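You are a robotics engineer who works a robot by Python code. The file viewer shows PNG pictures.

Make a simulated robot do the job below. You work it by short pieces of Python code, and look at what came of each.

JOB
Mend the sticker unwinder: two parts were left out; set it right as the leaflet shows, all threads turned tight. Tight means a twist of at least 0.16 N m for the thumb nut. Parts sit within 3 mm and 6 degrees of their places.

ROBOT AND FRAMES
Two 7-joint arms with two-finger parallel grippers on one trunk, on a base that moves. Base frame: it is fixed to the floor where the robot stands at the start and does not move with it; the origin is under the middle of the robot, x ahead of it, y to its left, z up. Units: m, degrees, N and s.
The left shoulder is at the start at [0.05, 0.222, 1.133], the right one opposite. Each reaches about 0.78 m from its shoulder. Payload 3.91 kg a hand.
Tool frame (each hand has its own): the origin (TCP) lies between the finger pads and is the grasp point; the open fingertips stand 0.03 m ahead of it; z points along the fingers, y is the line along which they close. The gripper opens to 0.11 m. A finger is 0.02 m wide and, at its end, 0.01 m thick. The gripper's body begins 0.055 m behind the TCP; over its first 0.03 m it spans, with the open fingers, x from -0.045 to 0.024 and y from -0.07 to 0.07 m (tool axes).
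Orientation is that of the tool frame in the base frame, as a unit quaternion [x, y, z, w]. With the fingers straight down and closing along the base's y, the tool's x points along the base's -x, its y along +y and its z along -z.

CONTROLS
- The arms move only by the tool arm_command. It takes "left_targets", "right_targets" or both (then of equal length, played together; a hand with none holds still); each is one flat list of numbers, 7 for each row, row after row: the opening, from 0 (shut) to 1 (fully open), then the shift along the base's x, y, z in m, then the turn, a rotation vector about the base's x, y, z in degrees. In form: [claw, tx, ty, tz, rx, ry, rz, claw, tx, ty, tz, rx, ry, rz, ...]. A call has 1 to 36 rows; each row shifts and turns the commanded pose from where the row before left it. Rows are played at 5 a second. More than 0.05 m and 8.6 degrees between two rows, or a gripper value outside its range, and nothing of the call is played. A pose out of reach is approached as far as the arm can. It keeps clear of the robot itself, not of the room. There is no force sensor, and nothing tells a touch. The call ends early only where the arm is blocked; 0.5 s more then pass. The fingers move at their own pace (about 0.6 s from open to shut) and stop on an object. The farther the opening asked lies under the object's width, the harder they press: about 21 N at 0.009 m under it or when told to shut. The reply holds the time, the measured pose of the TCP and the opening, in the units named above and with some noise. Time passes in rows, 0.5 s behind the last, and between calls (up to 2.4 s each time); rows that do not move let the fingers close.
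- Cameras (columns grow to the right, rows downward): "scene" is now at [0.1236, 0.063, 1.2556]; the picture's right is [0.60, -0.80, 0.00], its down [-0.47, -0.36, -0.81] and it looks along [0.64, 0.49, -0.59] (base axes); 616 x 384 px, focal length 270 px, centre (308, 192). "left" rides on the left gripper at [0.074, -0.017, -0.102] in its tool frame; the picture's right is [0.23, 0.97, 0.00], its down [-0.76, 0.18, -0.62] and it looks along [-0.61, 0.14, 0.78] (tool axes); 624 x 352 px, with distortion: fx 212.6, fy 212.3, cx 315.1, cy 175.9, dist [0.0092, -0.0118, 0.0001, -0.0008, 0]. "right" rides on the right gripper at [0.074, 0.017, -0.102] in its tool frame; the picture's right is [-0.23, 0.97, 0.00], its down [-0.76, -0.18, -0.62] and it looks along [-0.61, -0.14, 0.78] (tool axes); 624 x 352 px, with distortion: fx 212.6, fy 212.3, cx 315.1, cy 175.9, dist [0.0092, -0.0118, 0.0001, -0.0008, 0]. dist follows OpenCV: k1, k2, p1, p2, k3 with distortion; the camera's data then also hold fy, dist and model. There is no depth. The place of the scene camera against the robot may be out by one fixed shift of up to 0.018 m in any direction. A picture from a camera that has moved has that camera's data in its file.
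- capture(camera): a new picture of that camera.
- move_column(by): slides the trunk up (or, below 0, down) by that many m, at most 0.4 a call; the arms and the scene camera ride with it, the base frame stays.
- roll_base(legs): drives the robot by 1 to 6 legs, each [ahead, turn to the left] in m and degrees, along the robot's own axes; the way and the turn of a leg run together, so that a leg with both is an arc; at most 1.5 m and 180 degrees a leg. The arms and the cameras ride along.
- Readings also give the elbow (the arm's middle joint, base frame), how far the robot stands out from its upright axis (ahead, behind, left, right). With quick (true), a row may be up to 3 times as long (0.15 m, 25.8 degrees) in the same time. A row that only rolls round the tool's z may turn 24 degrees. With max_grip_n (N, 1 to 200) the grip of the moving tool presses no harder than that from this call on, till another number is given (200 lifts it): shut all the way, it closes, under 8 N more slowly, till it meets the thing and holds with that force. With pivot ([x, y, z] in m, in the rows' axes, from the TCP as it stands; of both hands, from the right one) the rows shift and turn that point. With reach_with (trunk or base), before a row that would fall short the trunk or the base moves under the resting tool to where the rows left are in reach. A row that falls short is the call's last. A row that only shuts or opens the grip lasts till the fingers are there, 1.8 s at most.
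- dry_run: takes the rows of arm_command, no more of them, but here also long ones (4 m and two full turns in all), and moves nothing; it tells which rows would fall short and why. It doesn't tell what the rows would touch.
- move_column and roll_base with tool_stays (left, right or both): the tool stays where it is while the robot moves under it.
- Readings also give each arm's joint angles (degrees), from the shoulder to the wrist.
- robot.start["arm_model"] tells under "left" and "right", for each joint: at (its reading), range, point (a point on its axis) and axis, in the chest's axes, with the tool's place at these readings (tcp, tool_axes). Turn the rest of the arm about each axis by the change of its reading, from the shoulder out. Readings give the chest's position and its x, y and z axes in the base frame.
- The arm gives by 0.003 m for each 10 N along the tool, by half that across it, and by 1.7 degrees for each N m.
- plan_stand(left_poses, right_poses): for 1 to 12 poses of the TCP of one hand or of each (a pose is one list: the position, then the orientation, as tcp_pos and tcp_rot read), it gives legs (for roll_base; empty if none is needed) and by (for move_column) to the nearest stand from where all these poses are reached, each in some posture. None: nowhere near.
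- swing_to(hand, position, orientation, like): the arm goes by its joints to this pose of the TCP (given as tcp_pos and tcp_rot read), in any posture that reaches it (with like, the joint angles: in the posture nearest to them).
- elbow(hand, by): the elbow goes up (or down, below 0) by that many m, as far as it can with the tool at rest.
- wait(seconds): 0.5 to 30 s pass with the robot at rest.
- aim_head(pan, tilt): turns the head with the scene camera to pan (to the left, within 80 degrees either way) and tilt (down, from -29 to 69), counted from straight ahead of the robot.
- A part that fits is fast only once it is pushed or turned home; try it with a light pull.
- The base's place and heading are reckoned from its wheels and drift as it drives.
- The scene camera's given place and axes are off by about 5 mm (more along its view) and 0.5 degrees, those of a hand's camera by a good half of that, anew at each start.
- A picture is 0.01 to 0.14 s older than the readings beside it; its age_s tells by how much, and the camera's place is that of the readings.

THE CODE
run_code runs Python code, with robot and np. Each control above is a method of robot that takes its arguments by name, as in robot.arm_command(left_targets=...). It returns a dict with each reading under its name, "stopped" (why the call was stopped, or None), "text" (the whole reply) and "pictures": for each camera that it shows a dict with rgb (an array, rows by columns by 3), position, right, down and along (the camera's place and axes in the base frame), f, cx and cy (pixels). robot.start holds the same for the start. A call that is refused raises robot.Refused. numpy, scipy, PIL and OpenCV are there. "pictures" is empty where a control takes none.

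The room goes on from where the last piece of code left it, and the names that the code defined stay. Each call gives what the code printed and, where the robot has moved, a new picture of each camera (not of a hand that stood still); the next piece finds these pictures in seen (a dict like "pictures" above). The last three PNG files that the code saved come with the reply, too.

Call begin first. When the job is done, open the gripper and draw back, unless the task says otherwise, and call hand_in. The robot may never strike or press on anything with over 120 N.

Request:
begin()

```text
The code runs in /workdir/runs/start0.
clock: 0.0
left_tcp_pos: [0.3336, 0.4219, 1.1314]
left_tcp_rot: [0.0, 1.0, 0.001, 0.0]
left_width: 0.1097
left_joint angles: [4.3, 114.7, 13.0, 103.3, 118.5, -100.0, 17.8]
left_elbow: [0.0589, 0.4919, 1.2621]
right_tcp_pos: [0.2753, 0.0487, 1.0979]
right_tcp_rot: [0.0, 1.0, 0.0, 0.0]
right_width: 0.1101
right_joint angles: [99.3, 1.9, -67.3, 105.9, -74.0, 109.1, -71.4]
right_elbow: [0.3404, -0.2154, 1.1866]
trunk travel left (down, up): [-0.375, 0.107]
robot x, y, heading: [0.0001, 0.0023, 0.0]
stands out: [0.404, 0.293, 0.559, 0.293]
chest position: [-0.0007, 0.0007, 1.1327]
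chest axes: [[1.0, 0.0, 0.0], [0.0, 1.0, 0.0], [0.0, 0.0, 1.0]]
head pan, tilt: [37.0, 36.3]
at 0 s; pictures: scene, right, left
```

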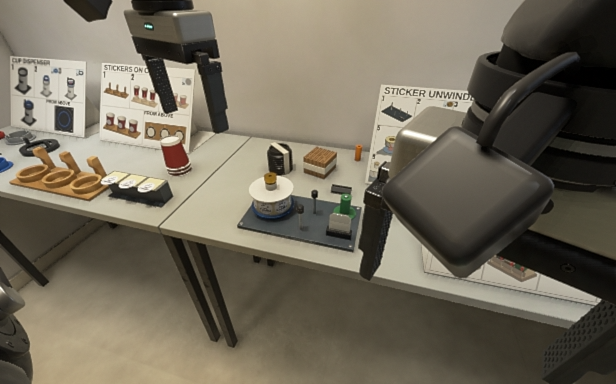

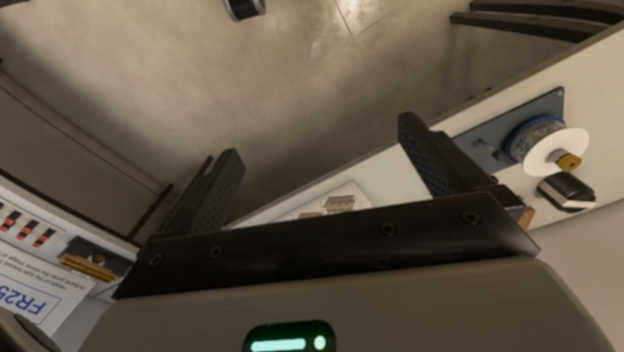

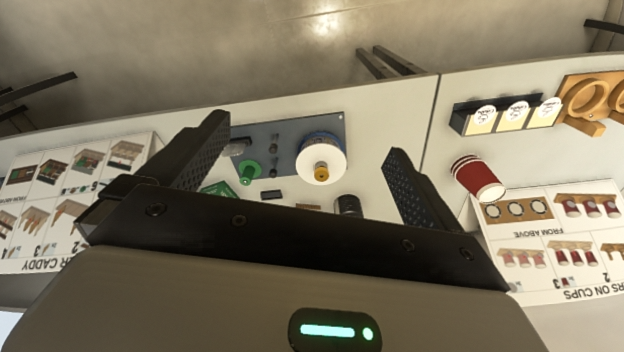

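```python
import numpy as np, cv2
from PIL import Image
print(robot.start.keys())
print(robot.start['text'])
for k,v in robot.start['pictures'].items():
    print(k, {a:(b if a!='rgb' else b.shape) for a,b in v.items()})
print(robot.start['arm_model'])
im=robot.start['pictures']['scene']['rgb']
Image.fromarray(im[70:280,200:480]).resize((1120,840),Image.BICUBIC).save('a.png')
```

```text
dict_keys(['stopped', 'text', 'clock', 'left_tcp_pos', 'left_tcp_rot', 'left_width', 'left_joint angles', 'left_elbow', 'right_tcp_pos', 'right_tcp_rot', 'right_width', 'right_joint angles', 'right_elbow', 'trunk travel left (down, up)', 'robot x, y, heading', 'stands out', 'chest position', 'chest axes', 'head pan, tilt', 'pictures', 'arm_model'])
clock: 0.0
left_tcp_pos: [0.3336, 0.4219, 1.1314]
left_tcp_rot: [0.0, 1.0, 0.001, 0.0]
left_width: 0.1097
left_joint angles: [4.3, 114.7, 13.0, 103.3, 118.5, -100.0, 17.8]
left_elbow: [0.0589, 0.4919, 1.2621]
right_tcp_pos: [0.2753, 0.0487, 1.0979]
right_tcp_rot: [0.0, 1.0, 0.0, 0.0]
right_width: 0.1101
right_joint angles: [99.3, 1.9, -67.3, 105.9, -74.0, 109.1, -71.4]
right_elbow: [0.3404, -0.2154, 1.1866]
trunk travel left (down, up): [-0.375, 0.107]
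robot x, y, heading: [0.0001, 0.0023, 0.0]
stands out: [0.404, 0.293, 0.559, 0.293]
chest position: [-0.0007, 0.0007, 1.1327]
chest axes: [[1.0, 0.0, 0.0], [0.0, 1.0, 0.0], [0.0, 0.0, 1.0]]
head pan, tilt: [37.0, 36.3]
scene {'position': array([0.1236, 0.063 , 1.2556]), 'right': array([ 0.6019, -0.7986,  0.    ]), 'down': array([-0.4724, -0.3561, -0.8062]), 'along': array([ 0.6438,  0.4853, -0.5916]), 'f': 269.6, 'cx': 308.0, 'cy': 192.0, 'age_s': 0.022, 'rgb': (384, 616, 3)}
right {'position': array([0.2025, 0.0666, 1.2006]), 'right': array([0.2283, 0.9736, 0.001 ]), 'down': array([ 0.7625, -0.1794,  0.6217]), 'along': array([ 0.6054, -0.1412, -0.7833]), 'f': 212.6, 'cx': 315.1, 'cy': 175.9, 'fy': 212.3, 'dist': array([ 0.0092, -0.0118,  0.0001, -0.0008,  0.    ]), 'model': 'radial', 'age_s': 0.017, 'rgb': (352, 624, 3)}
left {'position': array([0.2604, 0.4042, 1.2346]), 'right': array([-0.2267,  0.974 ,  0.0011]), 'down': array([0.7619, 0.1767, 0.6232]), 'along': array([ 0.6067,  0.1421, -0.7821]), 'f': 212.6, 'cx': 315.1, 'cy': 175.9, 'fy': 212.3, 'dist': array([ 0.0092, -0.0118,  0.0001, -0.0008,  0.    ]), 'model': 'radial', 'age_s': 0.039, 'rgb': (352, 624, 3)}
{'left': {'at': [4.31, 114.7, 12.98, 103.33, 118.47, -99.96, 17.8], 'range': [[-66.0, 170.0], [-23.0, 147.0], [-147.0, 147.0], [2.0, 144.0], [-164.0, 164.0], [-115.0, 115.0], [-172.0, 172.0]], 'point': [[0.05, 0.1578, 0.0], [0.05, 0.2222, 0.0], [0.0472, 0.3034, 0.0372], [0.0598, 0.4907, 0.1295], [0.15, 0.4803, 0.1549], [0.3337, 0.4213, 0.1888], [0.3337, 0.4213, 0.1338]], 'axis': [[0.0, -1.0, 0.0], [0.9972, 0.0, 0.0752], [0.0314, -0.9085, -0.4167], [0.2906, 0.4072, -0.8659], [-0.9378, 0.3008, -0.1732], [-0.3055, -0.9522, 0.0002], [-0.0001, 0.0002, 1.0]], 'slides': [False, False, False, False, False, False, False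], 'tcp': [0.3337, 0.4213, -0.0012], 'tool_axes': [[-1.0, -0.0002, -0.0001], [-0.0002, 1.0, -0.0002], [0.0001, -0.0002, -1.0]]}, 'right': {'at': [99.27, 1.94, -67.31, 105.92, -74.0, 109.07, -71.44], 'range': [[-66.0, 170.0], [-23.0, 147.0], [-147.0, 147.0], [2.0, 144.0], [-164.0, 164.0], [-115.0, 115.0], [-172.0, 172.0]], 'point': [[0.05, -0.1578, 0.0], [0.05, -0.2222, 0.0], [0.1381, -0.2253, 0.0144], [0.3429, -0.2139, 0.0556], [0.334, -0.1269, 0.0909], [0.2751, 0.0486, 0.1549], [0.2751, 0.0486, 0.0999]], 'axis': [[0.0, -1.0, 0.0], [0.161, 0.0, -0.987], [0.9864, -0.0338, 0.1609], [-0.1614, -0.3856, 0.9085], [-0.3008, 0.896, 0.3268], [-0.948, -0.3182, -0.0001], [0.0001, 0.0001, -1.0]], 'slides': [False, False, False, False, False, False, False], 'tcp': [0.2751, 0.0486, -0.0351], 'tool_axes': [[-1.0, 0.0001, -0.0001], [0.0001, 1.0, 0.0001], [0.0001, 0.0001, -1.0]]}}
at 0 s; pictures: a.png
```

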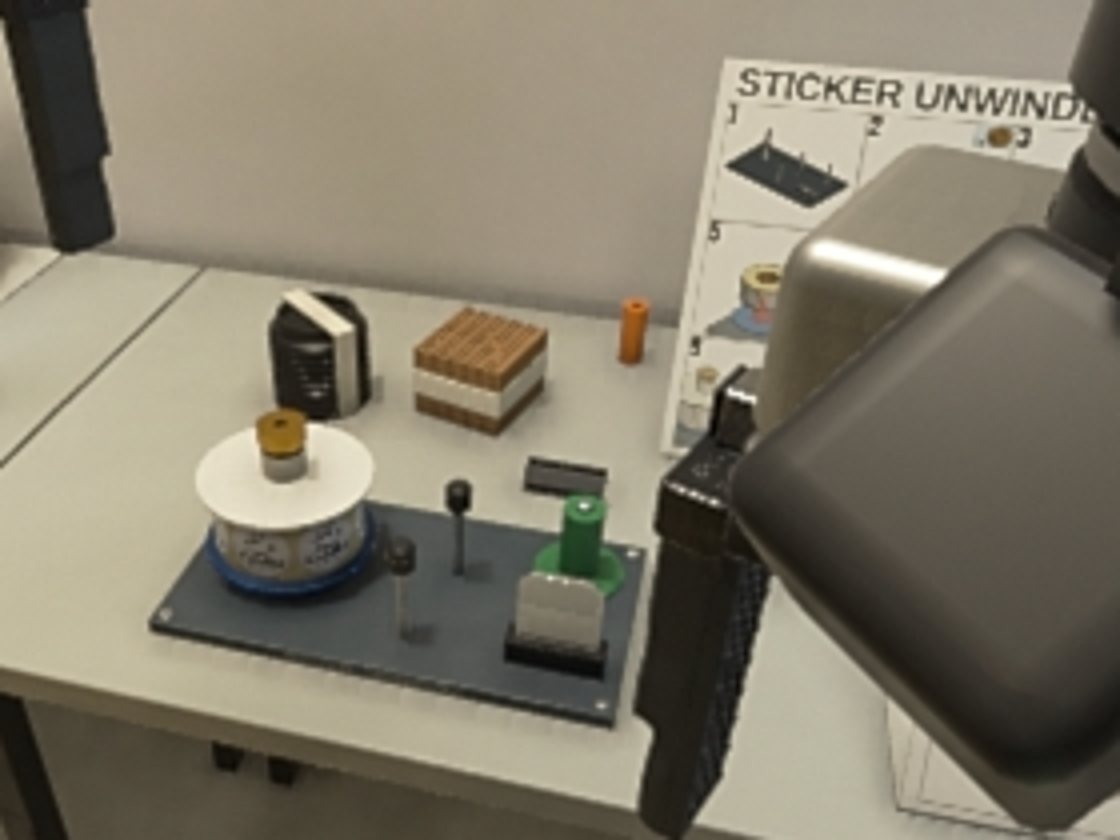

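```python
from scipy.spatial.transform import Rotation as R, Slerp
import pickle, time
S=dict(robot.start)
def upd(r):
    for k,v in r.items():
        if k!='pictures': S[k]=v
    return r
def pose(h): return np.array(S[h+'_tcp_pos']), R.from_quat(S[h+'_tcp_rot'])
def show(r=None):
    for h in ('left','right'):
        p,q=pose(h)
        print(h,p,'z',np.round(q.as_matrix()[:,2],3),'y',np.round(q.as_matrix()[:,1],3),'w',S[h+'_width'],'j',S[h+'_joint angles'])
    print('base',S['robot x, y, heading'],'chest',S['chest position'],'stopped',S['stopped'],'t',S['clock'])
CMD={h:[*pose(h),1.0] for h in ('left','right')}
def rows_to(h,p=None,q=None,g=None,step=0.04,astep=7,n=None):
    p0,q0,g0=CMD[h]
    p=p0 if p is None else np.array(p,float); q=q0 if q is None else q; g=g0 if g is None else g
    rv=(q*q0.inv()).as_rotvec(degrees=True)
    if n is None: n=int(max(1,np.ceil(np.linalg.norm(p-p0)/step),np.ceil(np.linalg.norm(rv)/astep)))
    return [[g,*((p-p0)/n),*(rv/n)] for i in range(n)],p,q,g
def move(h,p=None,q=None,g=None,step=0.04,astep=7,n=None,**kw):
    rows,p,q,g=rows_to(h,p,q,g,step,astep,n)
    for i in range(0,len(rows),36):
        r=upd(robot.arm_command(**{h+'_targets':[float(x) for row in rows[i:i+36] for x in row]},**kw))
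        if r['stopped']:
            print('STOPPED',r['stopped']); CMD[h]=[*pose(h),g]; return r
    CMD[h]=[p,q,g]
    return r
def sync(h): CMD[h]=[*pose(h),CMD[h][2]]
def cap(c):
    r=robot.capture(camera=c); upd(r); return r['pictures'][c]
def crop(pic,x0,y0,x1,y1,s=4,name='a.png'):
    im=pic['rgb'] if isinstance(pic,dict) else pic
    Image.fromarray(im[y0:y1,x0:x1]).resize(((x1-x0)*s,(y1-y0)*s),Image.BICUBIC).save(name)
def Kd(pic):
    return np.array([[pic['f'],0,pic['cx']],[0,pic.get('fy',pic['f']),pic['cy']],[0,0,1.]]), np.array(pic.get('dist',np.zeros(5)),float)
def Rc(pic):
    M=np.stack([pic['right'],pic['down'],pic['along']],1); u,s,vt=np.linalg.svd(M); return u@vt
def ray(pic,u,v):
    K,d=Kd(pic); x=cv2.undistortPoints(np.array([[[u,v]]],float),K,d)[0,0]
    w=Rc(pic)@np.array([x[0],x[1],1]); return np.array(pic['position']),w/np.linalg.norm(w)
def onz(pic,u,v,z):
    o,d=ray(pic,u,v); return o+d*(z-o[2])/d[2]
def proj(pic,P):
    K,d=Kd(pic); P=np.atleast_2d(np.array(P,float)); X=(P-pic['position'])@Rc(pic)
    return cv2.projectPoints(X,np.zeros(3),np.zeros(3),K,d)[0][:,0]
def tri(obs):
    A=np.zeros((3,3));b=np.zeros(3)
    for pic,u,v in obs:
        o,d=ray(pic,u,v);M=np.eye(3)-np.outer(d,d);A+=M;b+=M@o
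    P=np.linalg.solve(A,b)
    return P,[np.round(proj(pic,P)[0]-[u,v],1) for pic,u,v in obs]
np.set_printoptions(precision=4,suppress=True)
r=move('right',[0.27,-0.25,1.10]); show()
r=upd(robot.aim_head(pan=22,tilt=32))
```

```text
left [0.3337 0.4221 1.1313] z [ 0.  0. -1.] y [0. 1. 0.] w 0.1097 j [4.3, 114.6, 13.0, 103.3, 118.5, -100.0, 17.8]
right [ 0.2695 -0.2495  1.1002] z [ 0.     0.004 -1.   ] y [0.    1.    0.004] w 0.1101 j [105.9, 69.4, -68.2, 132.9, -59.1, 111.6, -109.3]
base [0.0001, 0.0023, 0.0] chest [-0.0006, 0.0009, 1.1329] stopped None t 2.1
at 3 s; pictures: scene, right
```

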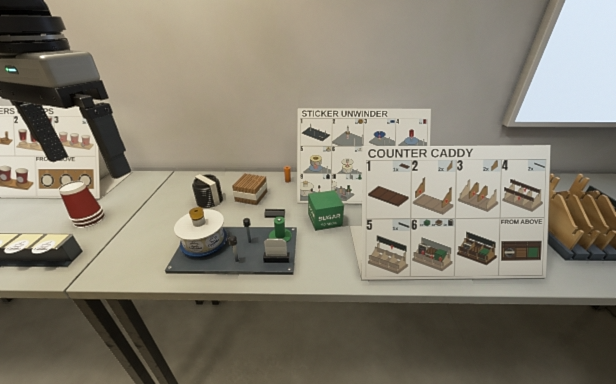

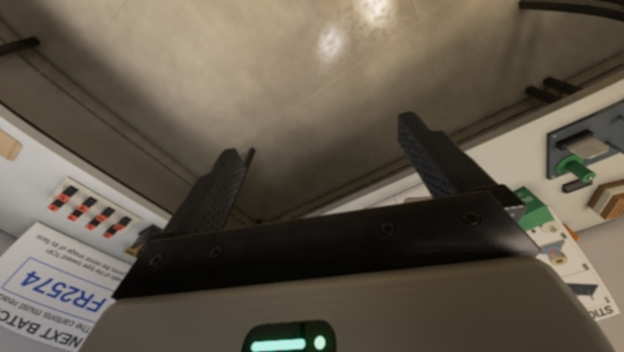

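```python
sc1=seen['scene']; L0=robot.start['pictures']['left']; sc0=robot.start['pictures']['scene']; R0=robot.start['pictures']['right']
crop(sc1,150,90,450,290,4,'a.png')
crop(L0,200,90,400,230,5,'b.png')
print('nut',tri([(sc1,196,211),(L0,321,174),(sc0,270,175),(R0,570,161)]))
print('plate fl',tri([(sc1,166,271),(L0,344,111),(sc0,238,226),(R0,564,86)]))
```

```text
nut (array([0.5217, 0.479 , 0.8865]), [array([1.1, 0.2]), array([ 0.4, -0.3]), array([1.1, 1.6]), array([5.1, 0.8])])
plate fl (array([0.4204, 0.5085, 0.7778]), [array([ 0.7, -0.8]), array([ 0.5, -0.4]), array([ 0.8, -0.2]), array([ 0.6, -1.6])])
at 3 s; pictures: a.png, b.png
```

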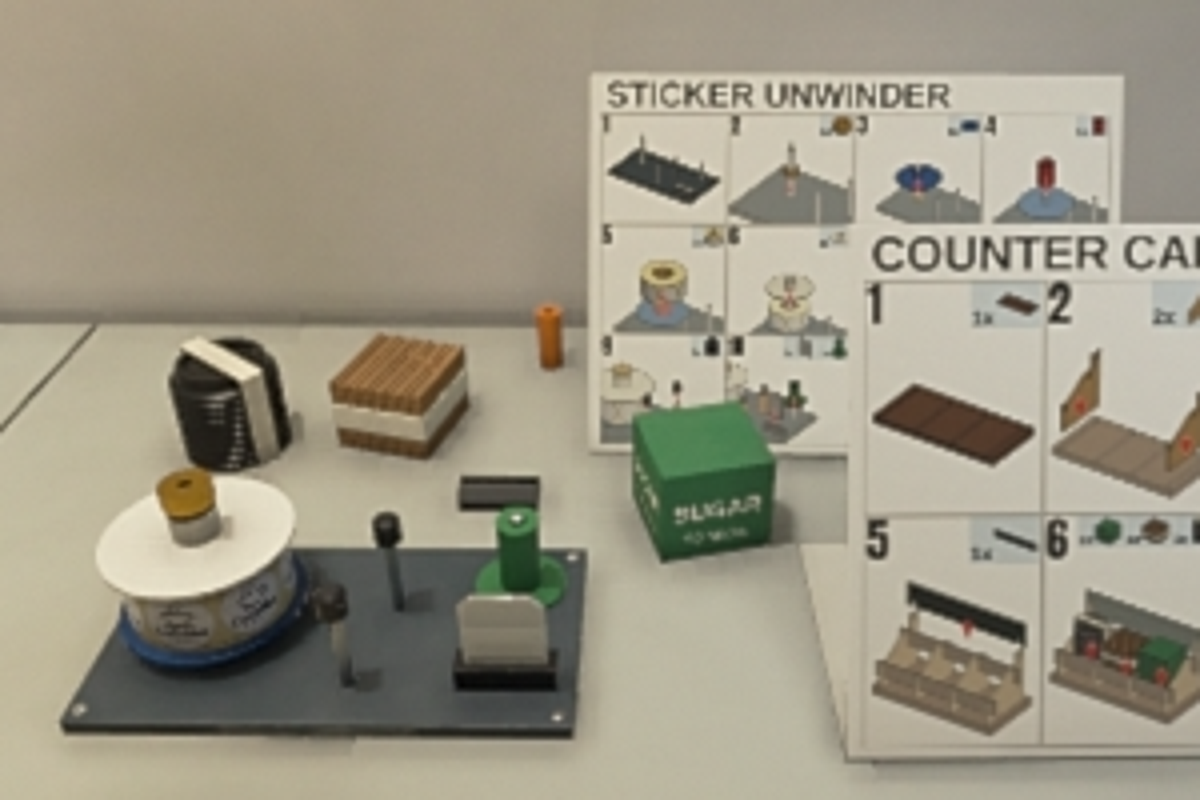

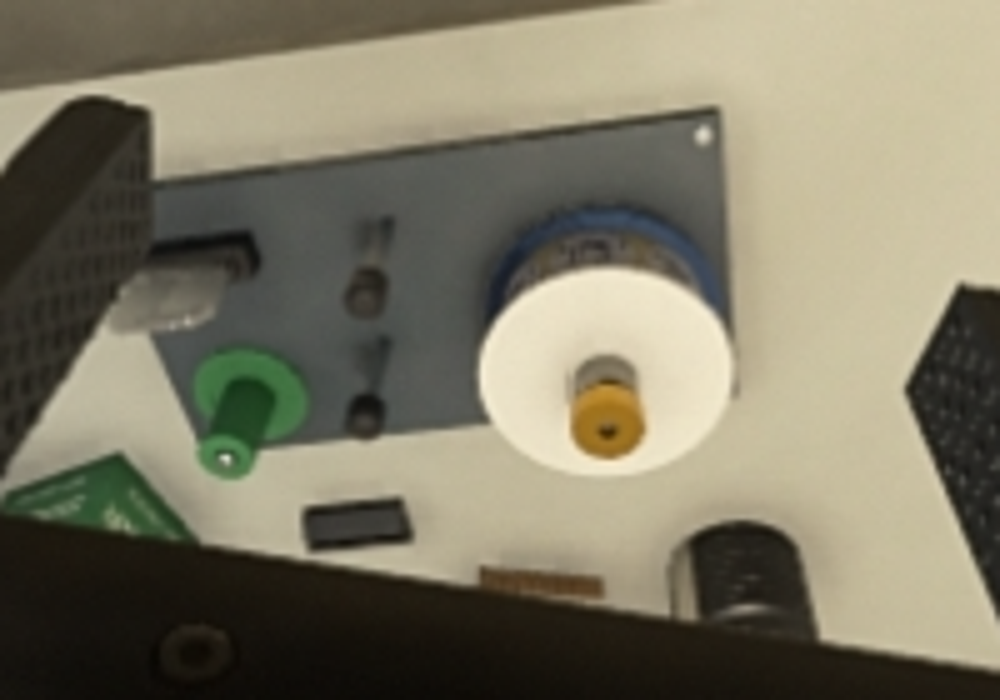

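```python
zt=0.77
for n,(u,v) in dict(edgeL=(70,291),edgeR=(600,303),backL=(173,171),plFL=(166,273),plFR=(294,274),plBR=(297,229),orange=(288,182),blk=(274,217),leafBL=(297,203),leafB2=(360,204),caddyBL=(362,279),caddyBR=(547,277),caddyback=(350,226),sugar=(330,228),lids=(207,205),wood=(250,200),cup=(87,222)).items():
    print(n,onz(sc1,u,v,zt))
```

```text
edgeL [0.3013 0.6651 0.77  ]
edgeR [ 0.6968 -0.3908  0.77  ]
backL [0.8185 0.8912 0.77  ]
plFL [0.4178 0.5108 0.77  ]
plFR [0.5273 0.2324 0.77  ]
plBR [0.678 0.292 0.77 ]
orange [0.9103 0.4318 0.77  ]
blk [0.7032 0.379  0.77  ]
leafBL [0.7976 0.3453 0.77  ]
leafB2 [0.8687 0.1544 0.77  ]
caddyBL [0.5723 0.0827 0.77  ]
caddyBR [ 0.7376 -0.3103  0.77  ]
caddyback [0.7475 0.1561 0.77  ]
sugar [0.7174 0.2066 0.77  ]
lids [0.6786 0.6086 0.77  ]
wood [0.7553 0.4964 0.77  ]
cup [0.4756 0.8766 0.77  ]
at 3 s; pictures: none, as the robot has not moved
```

```python
ims=[]
for pan,tilt in [(75,40),(-40,35),(20,60)]:
    r=upd(robot.aim_head(pan=pan,tilt=tilt)); p=cap('scene'); ims.append(p['rgb'])
Image.fromarray(np.vstack(ims)).save('a.png')
```

```text
at 9 s; pictures: scene, a.png
```

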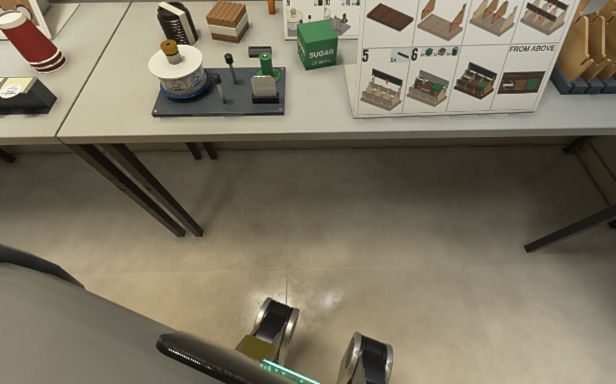

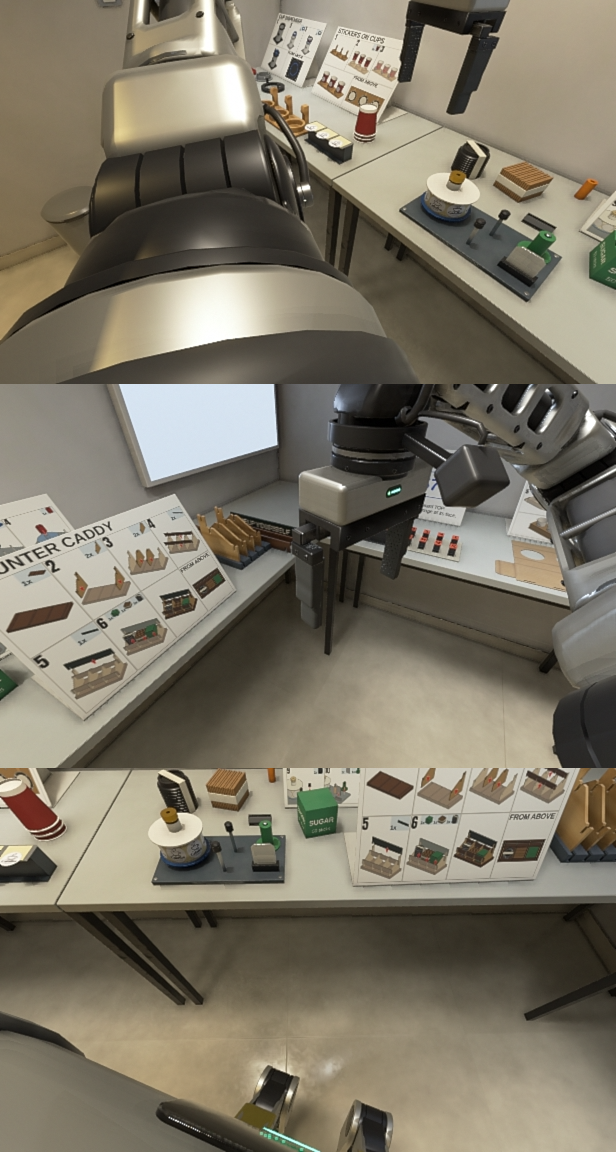

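```python
r=upd(robot.roll_base(legs=[[0,55],[0.225,0],[0,-34]])); show(); sync('left'); sync('right')
r=upd(robot.aim_head(pan=0,tilt=36))
print(r['text'])
```

```text
left [0.2698 0.7049 1.1318] z [ 0.  0. -1.] y [-0.388  0.922  0.   ] w 0.1097 j [4.3, 114.7, 13.0, 103.4, 118.5, -100.0, 17.9]
right [0.4697 0.0622 1.1004] z [-0.     0.002 -1.   ] y [-0.388  0.922  0.002] w 0.1101 j [105.9, 69.0, -68.2, 133.0, -59.1, 111.6, -108.8]
base [0.1215, 0.1898, 22.6] chest [0.1228, 0.1876, 1.133] stopped None t 14.8
clock: 16.1
left_tcp_pos: [0.2701, 0.7047, 1.1319]
left_tcp_rot: [-0.198, 0.98, 0.0, 0.0]
left_width: 0.1097
left_joint angles: [4.3, 114.7, 13.0, 103.4, 118.5, -100.0, 17.9]
left_elbow: [-0.0116, 0.6594, 1.2671]
right_tcp_pos: [0.4697, 0.0619, 1.1003]
right_tcp_rot: [-0.198, 0.98, 0.001, 0.0]
right_width: 0.1101
right_joint angles: [105.9, 69.0, -68.2, 133.0, -59.1, 111.6, -108.8]
right_elbow: [0.471, -0.2017, 1.1738]
trunk travel left (down, up): [-0.375, 0.107]
robot x, y, heading: [0.1215, 0.1897, 22.6]
stands out: [0.379, 0.293, 0.559, 0.558]
chest position: [0.1228, 0.1874, 1.133]
chest axes: [[0.9219, 0.3874, 0.0], [-0.3874, 0.9219, 0.0], [0.0, 0.0, 1.0]]
head pan, tilt: [-0.1, 36.0]
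at 16 s; pictures: scene, right, left
```

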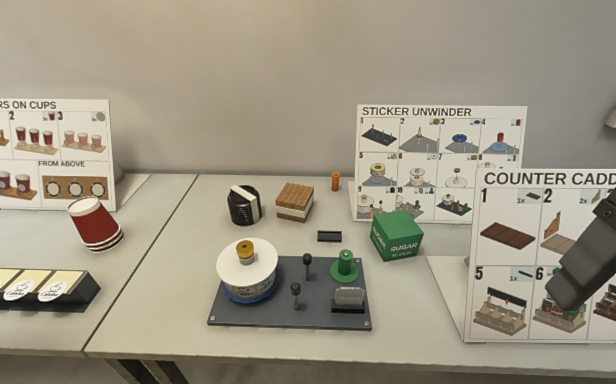

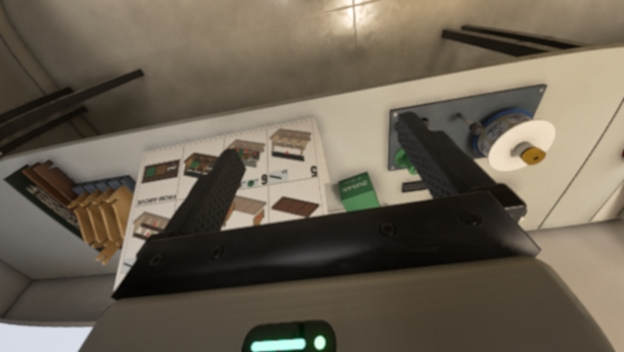

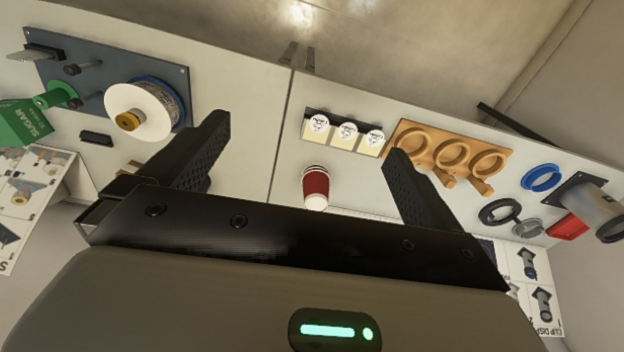

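```python
sc2=seen['scene']; L2=seen['left']; R2=seen['right']
crop(sc2,345,95,535,230,7,'a.png')
crop(sc2,195,160,395,340,6,'b.png')
```

```text
at 16 s; pictures: a.png, b.png
```

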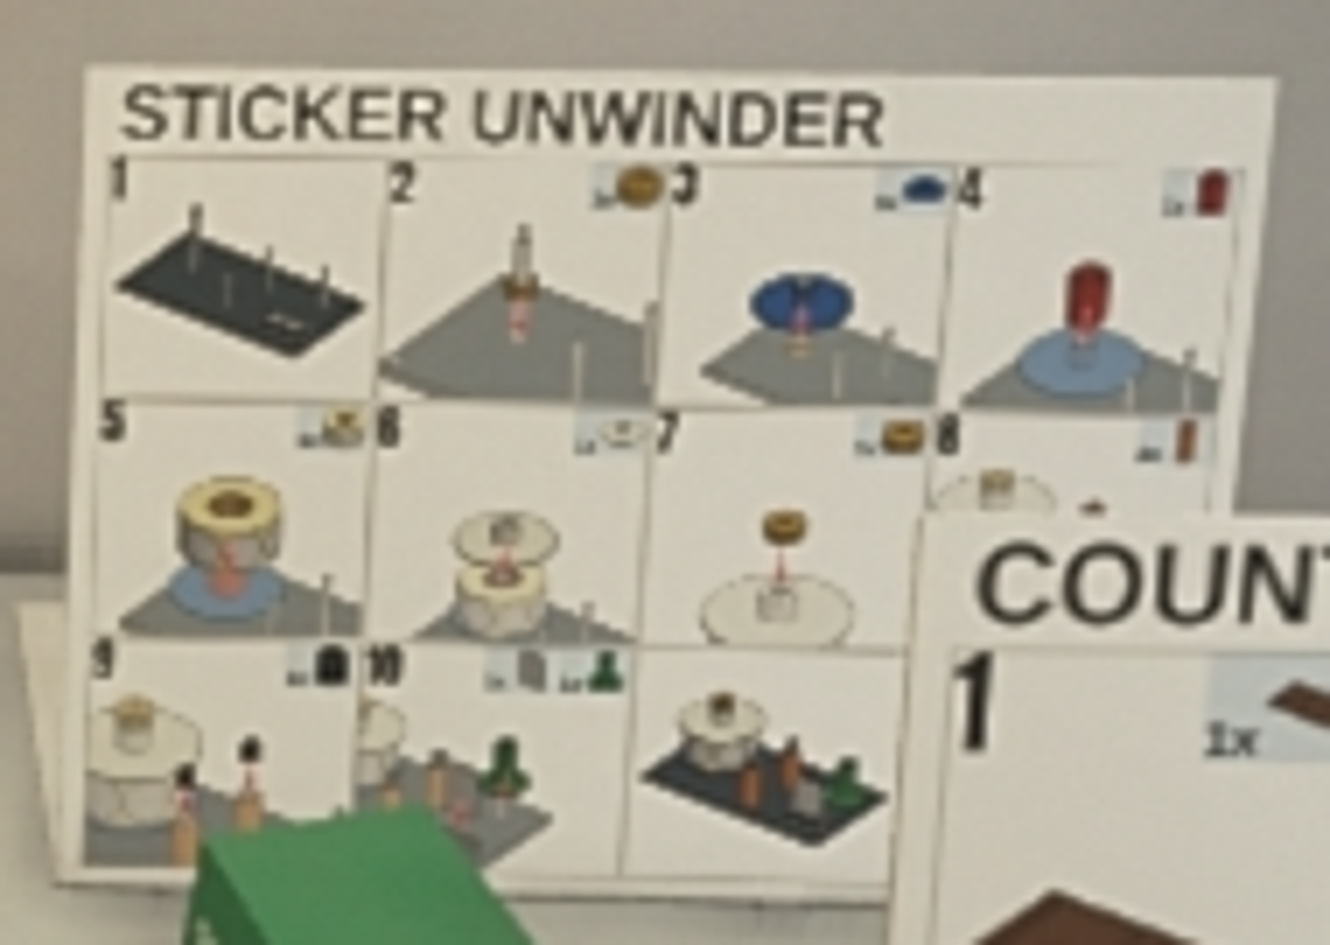

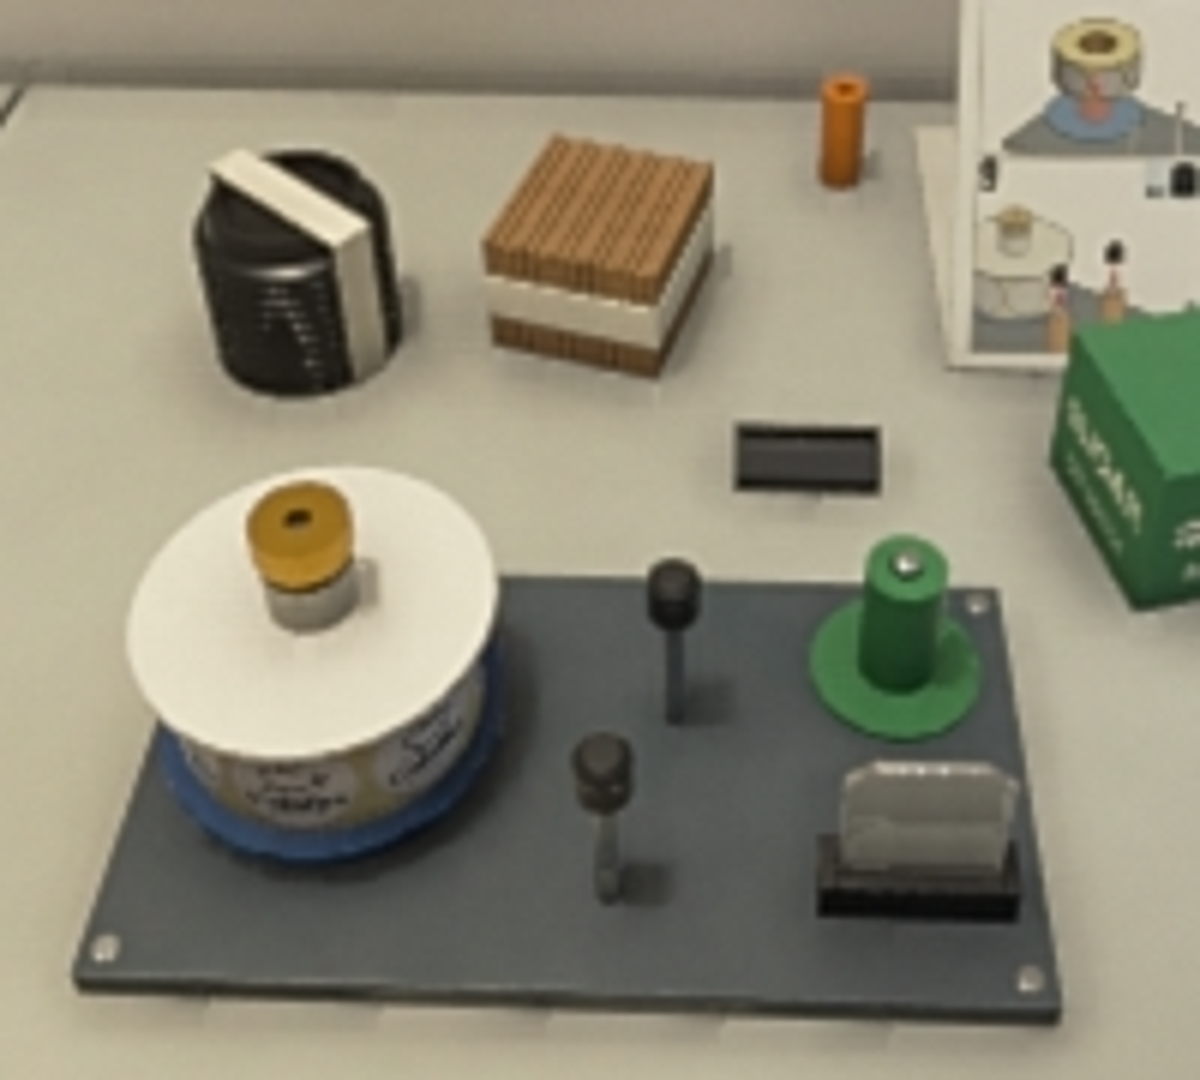

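```python
a=onz(sc2,208,323,0.778); b=onz(sc2,371.5,328,0.778); print(a,b,np.degrees(np.arctan2(*(a-b)[[0,1]]*[-1,1])),np.linalg.norm(a-b))
a=onz(sc2,85,351,0.77); b=onz(sc2,600,370,0.77); print(a,b,np.degrees(np.arctan2(*(a-b)[[0,1]]*[-1,1])))
TH=21.0
RT=R.from_euler('z',TH,degrees=True); O=np.array([0.1215,0.1897,0])
def T(*p): return RT.apply(np.array(p if len(p)==3 else p[0],float))+O
def iT(p): return RT.inv().apply(np.array(p,float)-O)
for n,(u,v) in dict(edge=(300,359),orange=(335,190),blk=(329,238),leafBL=(353,221),leafBR=(470,224),caddyBL=(464,342),caddyback=(426,257),sugar=(385,261),lids=(246,222),wood=(295,217),cup=(105,246),back=(300,175)).items():
    print(n,iT(onz(sc2,u,v,0.77)))
for n,obs in dict(leafTL=[(sc2,357,104.5),(sc1,297.5,108)],leafTR=[(sc2,527.5,106),(sc1,431,109)],caddyTL=[(sc2,476.5,168.5),(sc1,364,146)],nut=[(sc2,244.7,246),(L0,321.3,176),(L2,126,121.5),(sc1,196.5,211.5)],cap1=[(sc2,295.5,286),(L0,273,149.5),(L2,68,70.5)],cap2=[(sc2,307.3,256.5),(L0,273,173.5),(L2,73,104)],orange=[(sc2,335.8,174.5),(sc1,287,167),(sc0,359,146)]).items():
    P,e=tri(obs); print(n,iT(P),e)
print(iT(pose('left')[0]),iT(pose('right')[0]))
```

```text
[0.4241 0.5094 0.778 ] [0.5292 0.2346 0.778 ] 20.930483660178698 0.29413809120859974
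[0.3075 0.674  0.77  ] [ 0.6079 -0.1187  0.77  ] 20.760386884010934
edge [0.3455 0.0208 0.77  ]
orange [ 0.8294 -0.0619  0.77  ]
blk [ 0.6235 -0.0365  0.77  ]
leafBL [ 0.6881 -0.1027  0.77  ]
leafBR [ 0.6855 -0.4099  0.77  ]
caddyBL [ 0.3811 -0.2627  0.77  ]
caddyback [ 0.5697 -0.2579  0.77  ]
sugar [ 0.5553 -0.1611  0.77  ]
lids [0.6757 0.1824 0.77  ]
wood [0.6996 0.0534 0.77  ]
cup [0.581  0.5031 0.77  ]
back [0.9128 0.0512 0.77  ]
leafTL [ 0.8063 -0.0981  1.0432] [array([ 0. , -0.1]), array([-0.,  0.])]
leafTR [ 0.8144 -0.5112  1.0404] [array([-0.1,  0.1]), array([ 0. , -0.1])]
caddyTL [ 0.5313 -0.2605  1.0312] [array([ 0.3, -0.5]), array([-0.2,  0.4])]
nut [0.4871 0.129  0.882 ] [array([-0.2,  0.7]), array([ 1.8, -0.1]), array([-0.6, -1.3]), array([ 1.5, -1.2])]
cap1 [0.4316 0.0308 0.848 ] [array([ 0.6, -0.8]), array([0.6, 1.2]), array([ 0.2, -2.4])]
cap2 [0.4979 0.0127 0.8451] [array([0.3, 0.4]), array([0.6, 1.5]), array([ 0.1, -1.6])]
orange [ 0.8037 -0.0576  0.8411] [array([-0.4,  0.5]), array([-0.,  0.]), array([ 0.4, -0.4])]
[0.3233 0.4275 1.1319] [ 0.2793 -0.2441  1.1003]
at 16 s; pictures: none, as the robot has not moved
```

```python
QD=R.from_quat([0,1,0,0])
def Q(tilt=0,yaw=0,roll=0):
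    # fingers down, tilted forward by tilt, yawed by yaw in the table frame, rolled about tool z
    return RT*R.from_euler('z',yaw,degrees=True)*R.from_euler('y',-tilt,degrees=True)*QD*R.from_euler('z',roll,degrees=True)
def dry(h,p,q,g=None):
    rows,_,_,_=rows_to(h,p,q,g,n=6)
    r=robot.dry_run(**{h+'_targets':[float(x) for row in rows for x in row]}); print(r['text'])
r=upd(robot.move_column(by=0.09)); sync('left'); sync('right'); show()
dry('right',T(0.66,-0.27,1.18),Q(25))
```

```text
left [0.2692 0.706  1.2209] z [ 0.  0. -1.] y [-0.388  0.922  0.   ] w 0.1097 j [4.4, 114.7, 12.9, 103.4, 118.5, -99.9, 17.8]
right [0.4688 0.063  1.1892] z [-0.     0.002 -1.   ] y [-0.388  0.922  0.002] w 0.1101 j [105.7, 69.1, -68.0, 133.1, -59.1, 111.6, -108.8]
base [0.1216, 0.1898, 22.6] chest [0.125, 0.1876, 1.2215] stopped None t 17.8
every row is in reach
at 18 s; pictures: scene, right, left
```

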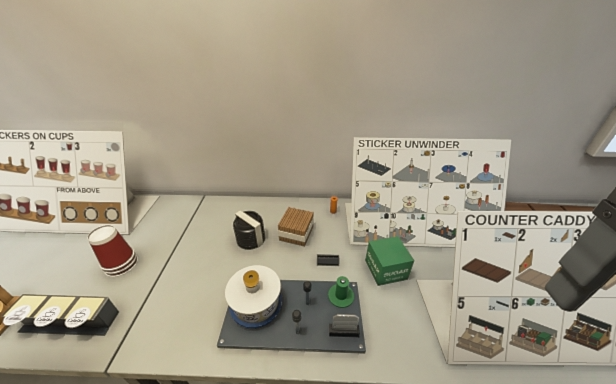

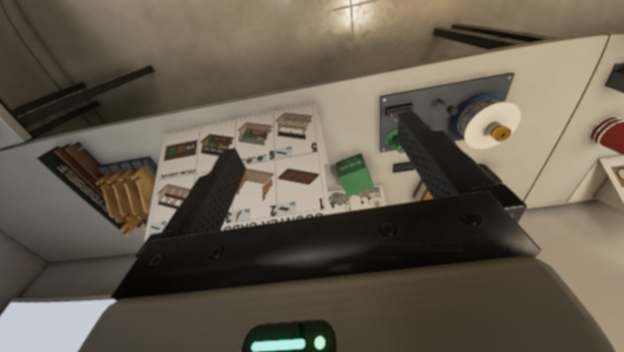

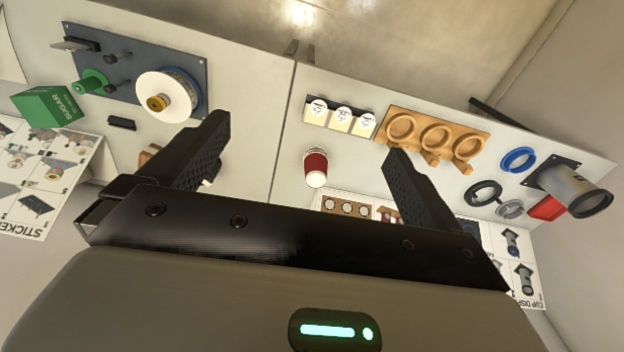

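```python
r=move('right',T(0.66,-0.27,1.18),Q(25)); show(); print(iT(S['right_elbow']))
p=cap('right'); R3=p
Image.fromarray(p['rgb'][::-1,::-1]).resize((1872,1056),Image.BICUBIC).save('a.png')
```

```text
left [0.2689 0.706  1.2214] z [ 0.  0. -1.] y [-0.388  0.922  0.   ] w 0.1097 j [4.4, 114.6, 12.8, 103.5, 118.4, -99.8, 17.9]
right [0.8344 0.17   1.1809] z [ 0.388  0.149 -0.91 ] y [-0.358  0.934  0.001] w 0.1101 j [97.5, 33.7, -75.8, 55.5, -104.9, 85.8, -157.7]
base [0.1216, 0.1898, 22.6] chest [0.1252, 0.1869, 1.225] stopped None t 20.2
[ 0.3192 -0.3653  1.2624]
at 20 s; pictures: scene, right, a.png
```

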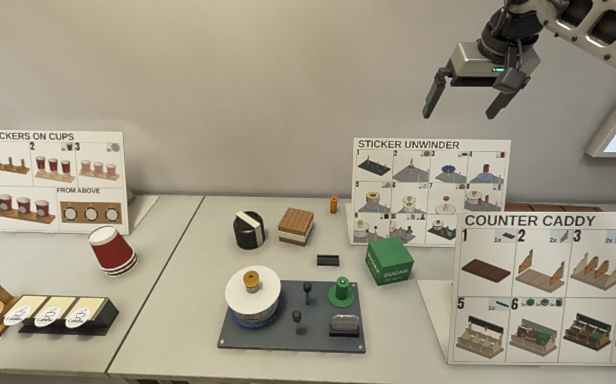

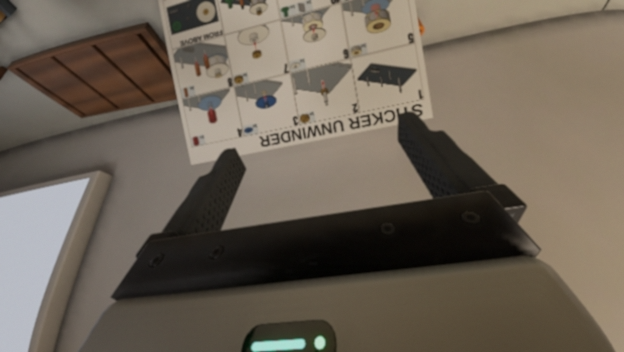

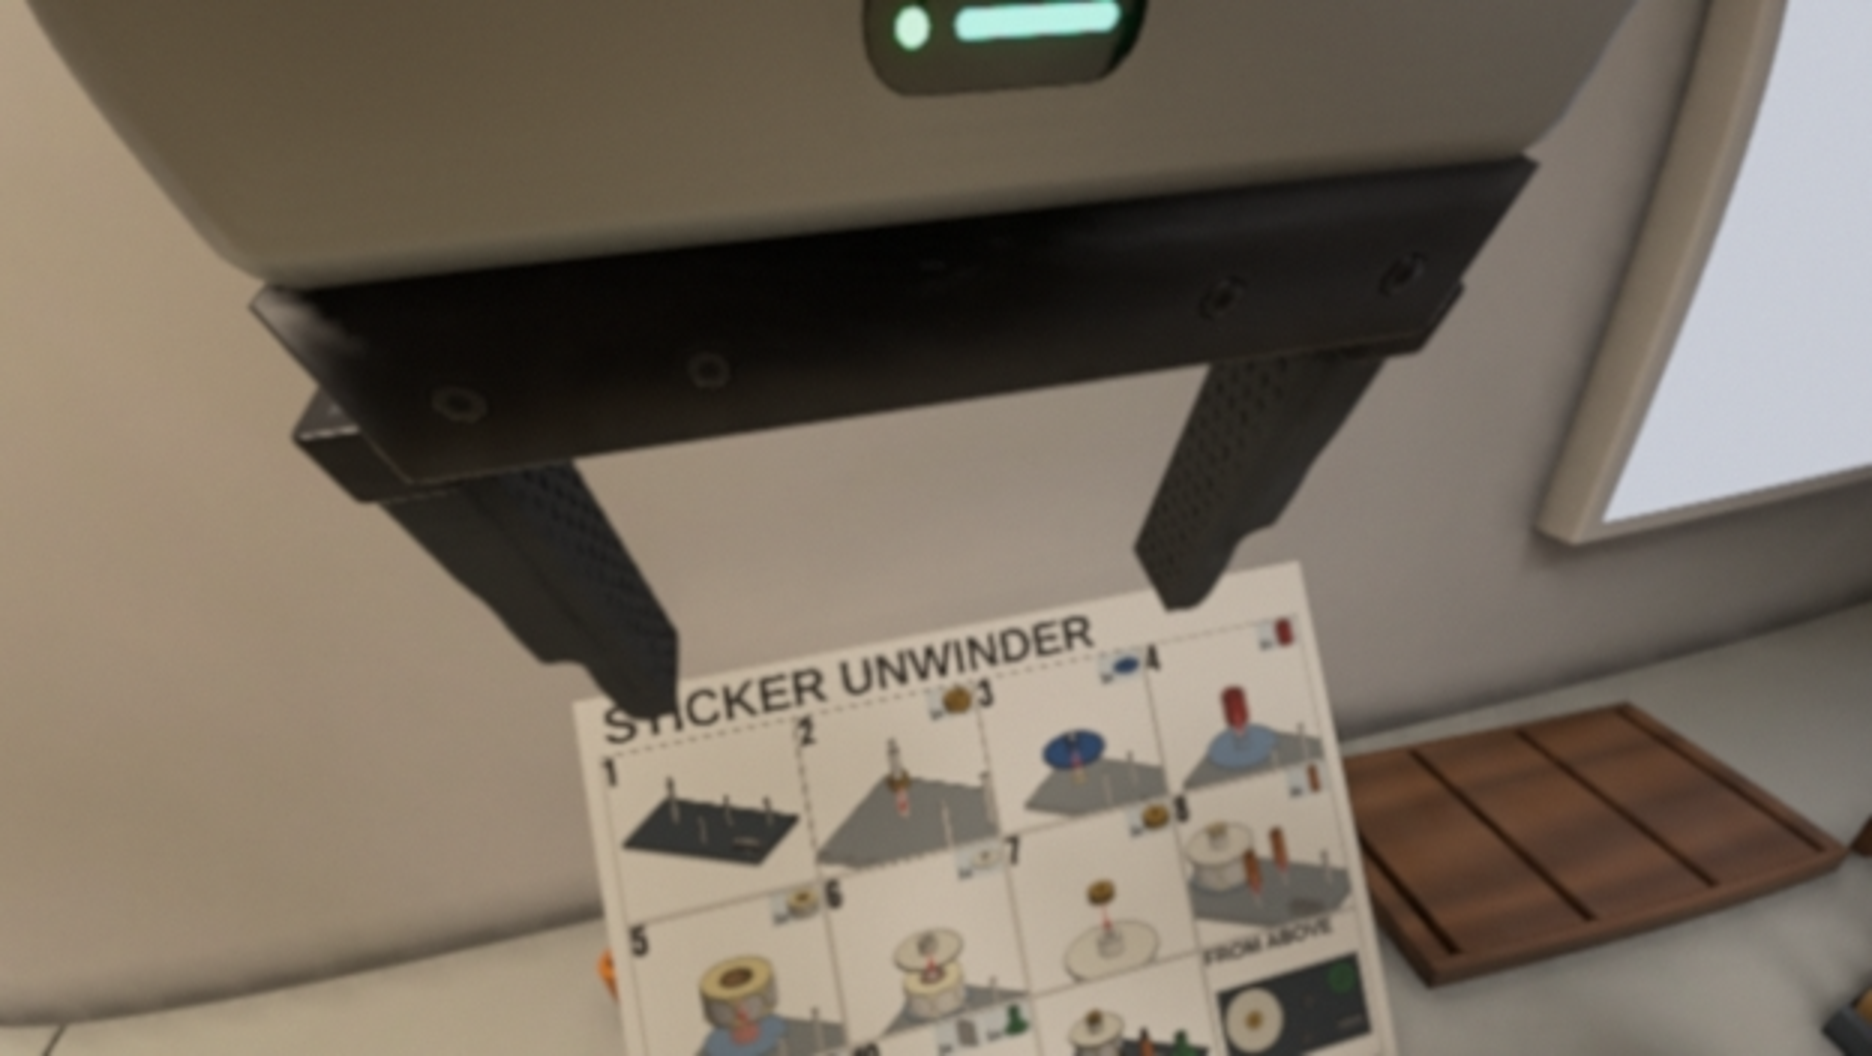

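```python
dry('right',T(0.63,-0.30,1.11),Q(5))
r=move('right',T(0.63,-0.30,1.11),Q(5)); show(); print(iT(S['right_elbow']))
p=cap('right'); R4=p
Image.fromarray(p['rgb'][::-1,::-1]).resize((1872,1056),Image.BICUBIC).save('a.png')
```

```text
every row is in reach
left [0.269  0.706  1.2214] z [ 0.  0. -1.] y [-0.388  0.922  0.   ] w 0.1097 j [4.4, 114.6, 12.8, 103.5, 118.4, -99.8, 17.9]
right [0.8177 0.135  1.1104] z [ 0.084  0.032 -0.996] y [-0.358  0.934 -0.   ] w 0.1101 j [93.8, 28.8, -78.4, 39.8, -99.5, 96.0, -168.0]
base [0.1215, 0.1897, 22.6] chest [0.1253, 0.187, 1.225] stopped None t 21.9
[ 0.3318 -0.3433  1.2459]
at 22 s; pictures: scene, right, a.png
```

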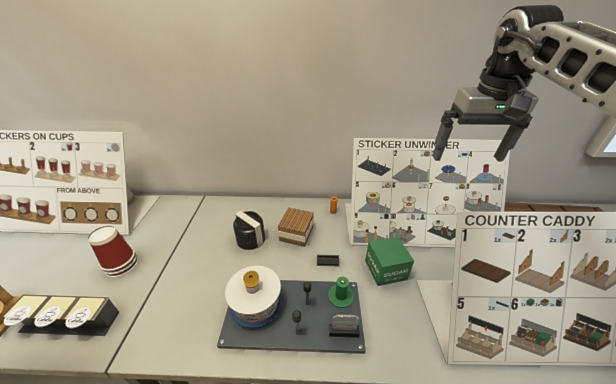

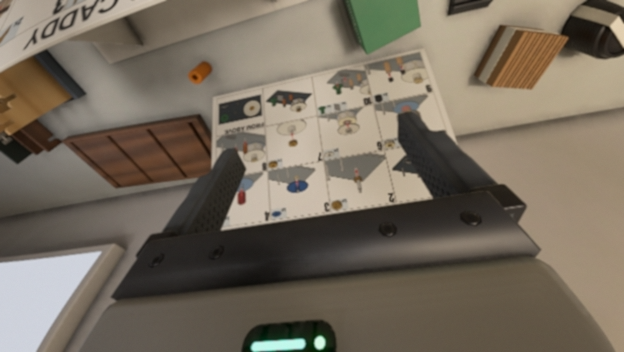

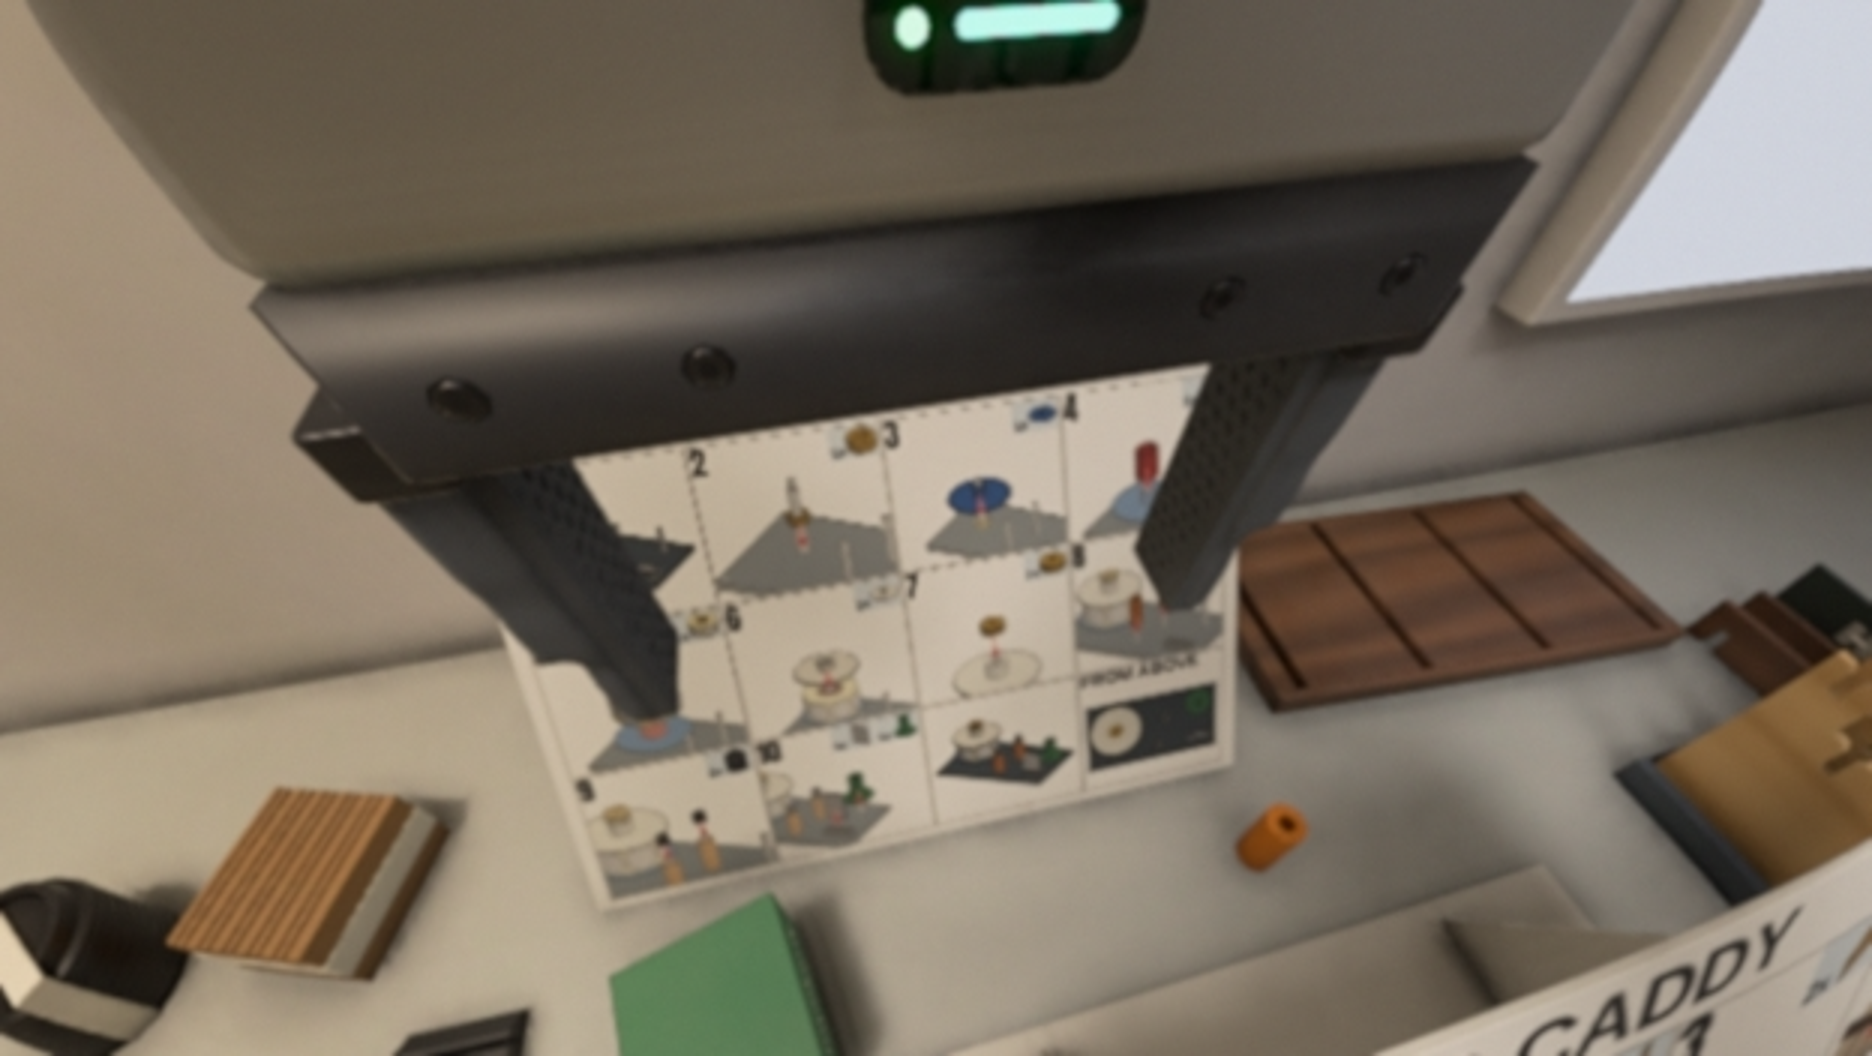

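```python
print(iT(onz(R4,195,76,0.77)))
r=move('right',T(0.60,-0.42,1.11),Q(-8)); show(); print(iT(S['right_elbow']))
R5=cap('right')
Image.fromarray(R5['rgb'][::-1,::-1]).resize((1872,1056),Image.BICUBIC).save('a.png')
```

```text
[ 0.6395 -0.5328  0.77  ]
left [0.2679 0.7054 1.2217] z [ 0.  0. -1.] y [-0.388  0.922  0.   ] w 0.1097 j [4.5, 114.3, 12.5, 103.9, 118.0, -99.6, 18.0]
right [0.8198 0.1086 1.1106] z [ 0.041  0.012 -0.999] y [-0.36   0.933 -0.004] w 0.1101 j [96.7, 29.6, -87.5, 35.6, -91.9, 95.9, -172.4]
base [0.1215, 0.1897, 22.6] chest [0.125, 0.1886, 1.228] stopped None t 22.6
[ 0.3307 -0.3454  1.2583]
at 23 s; pictures: scene, right, a.png
```

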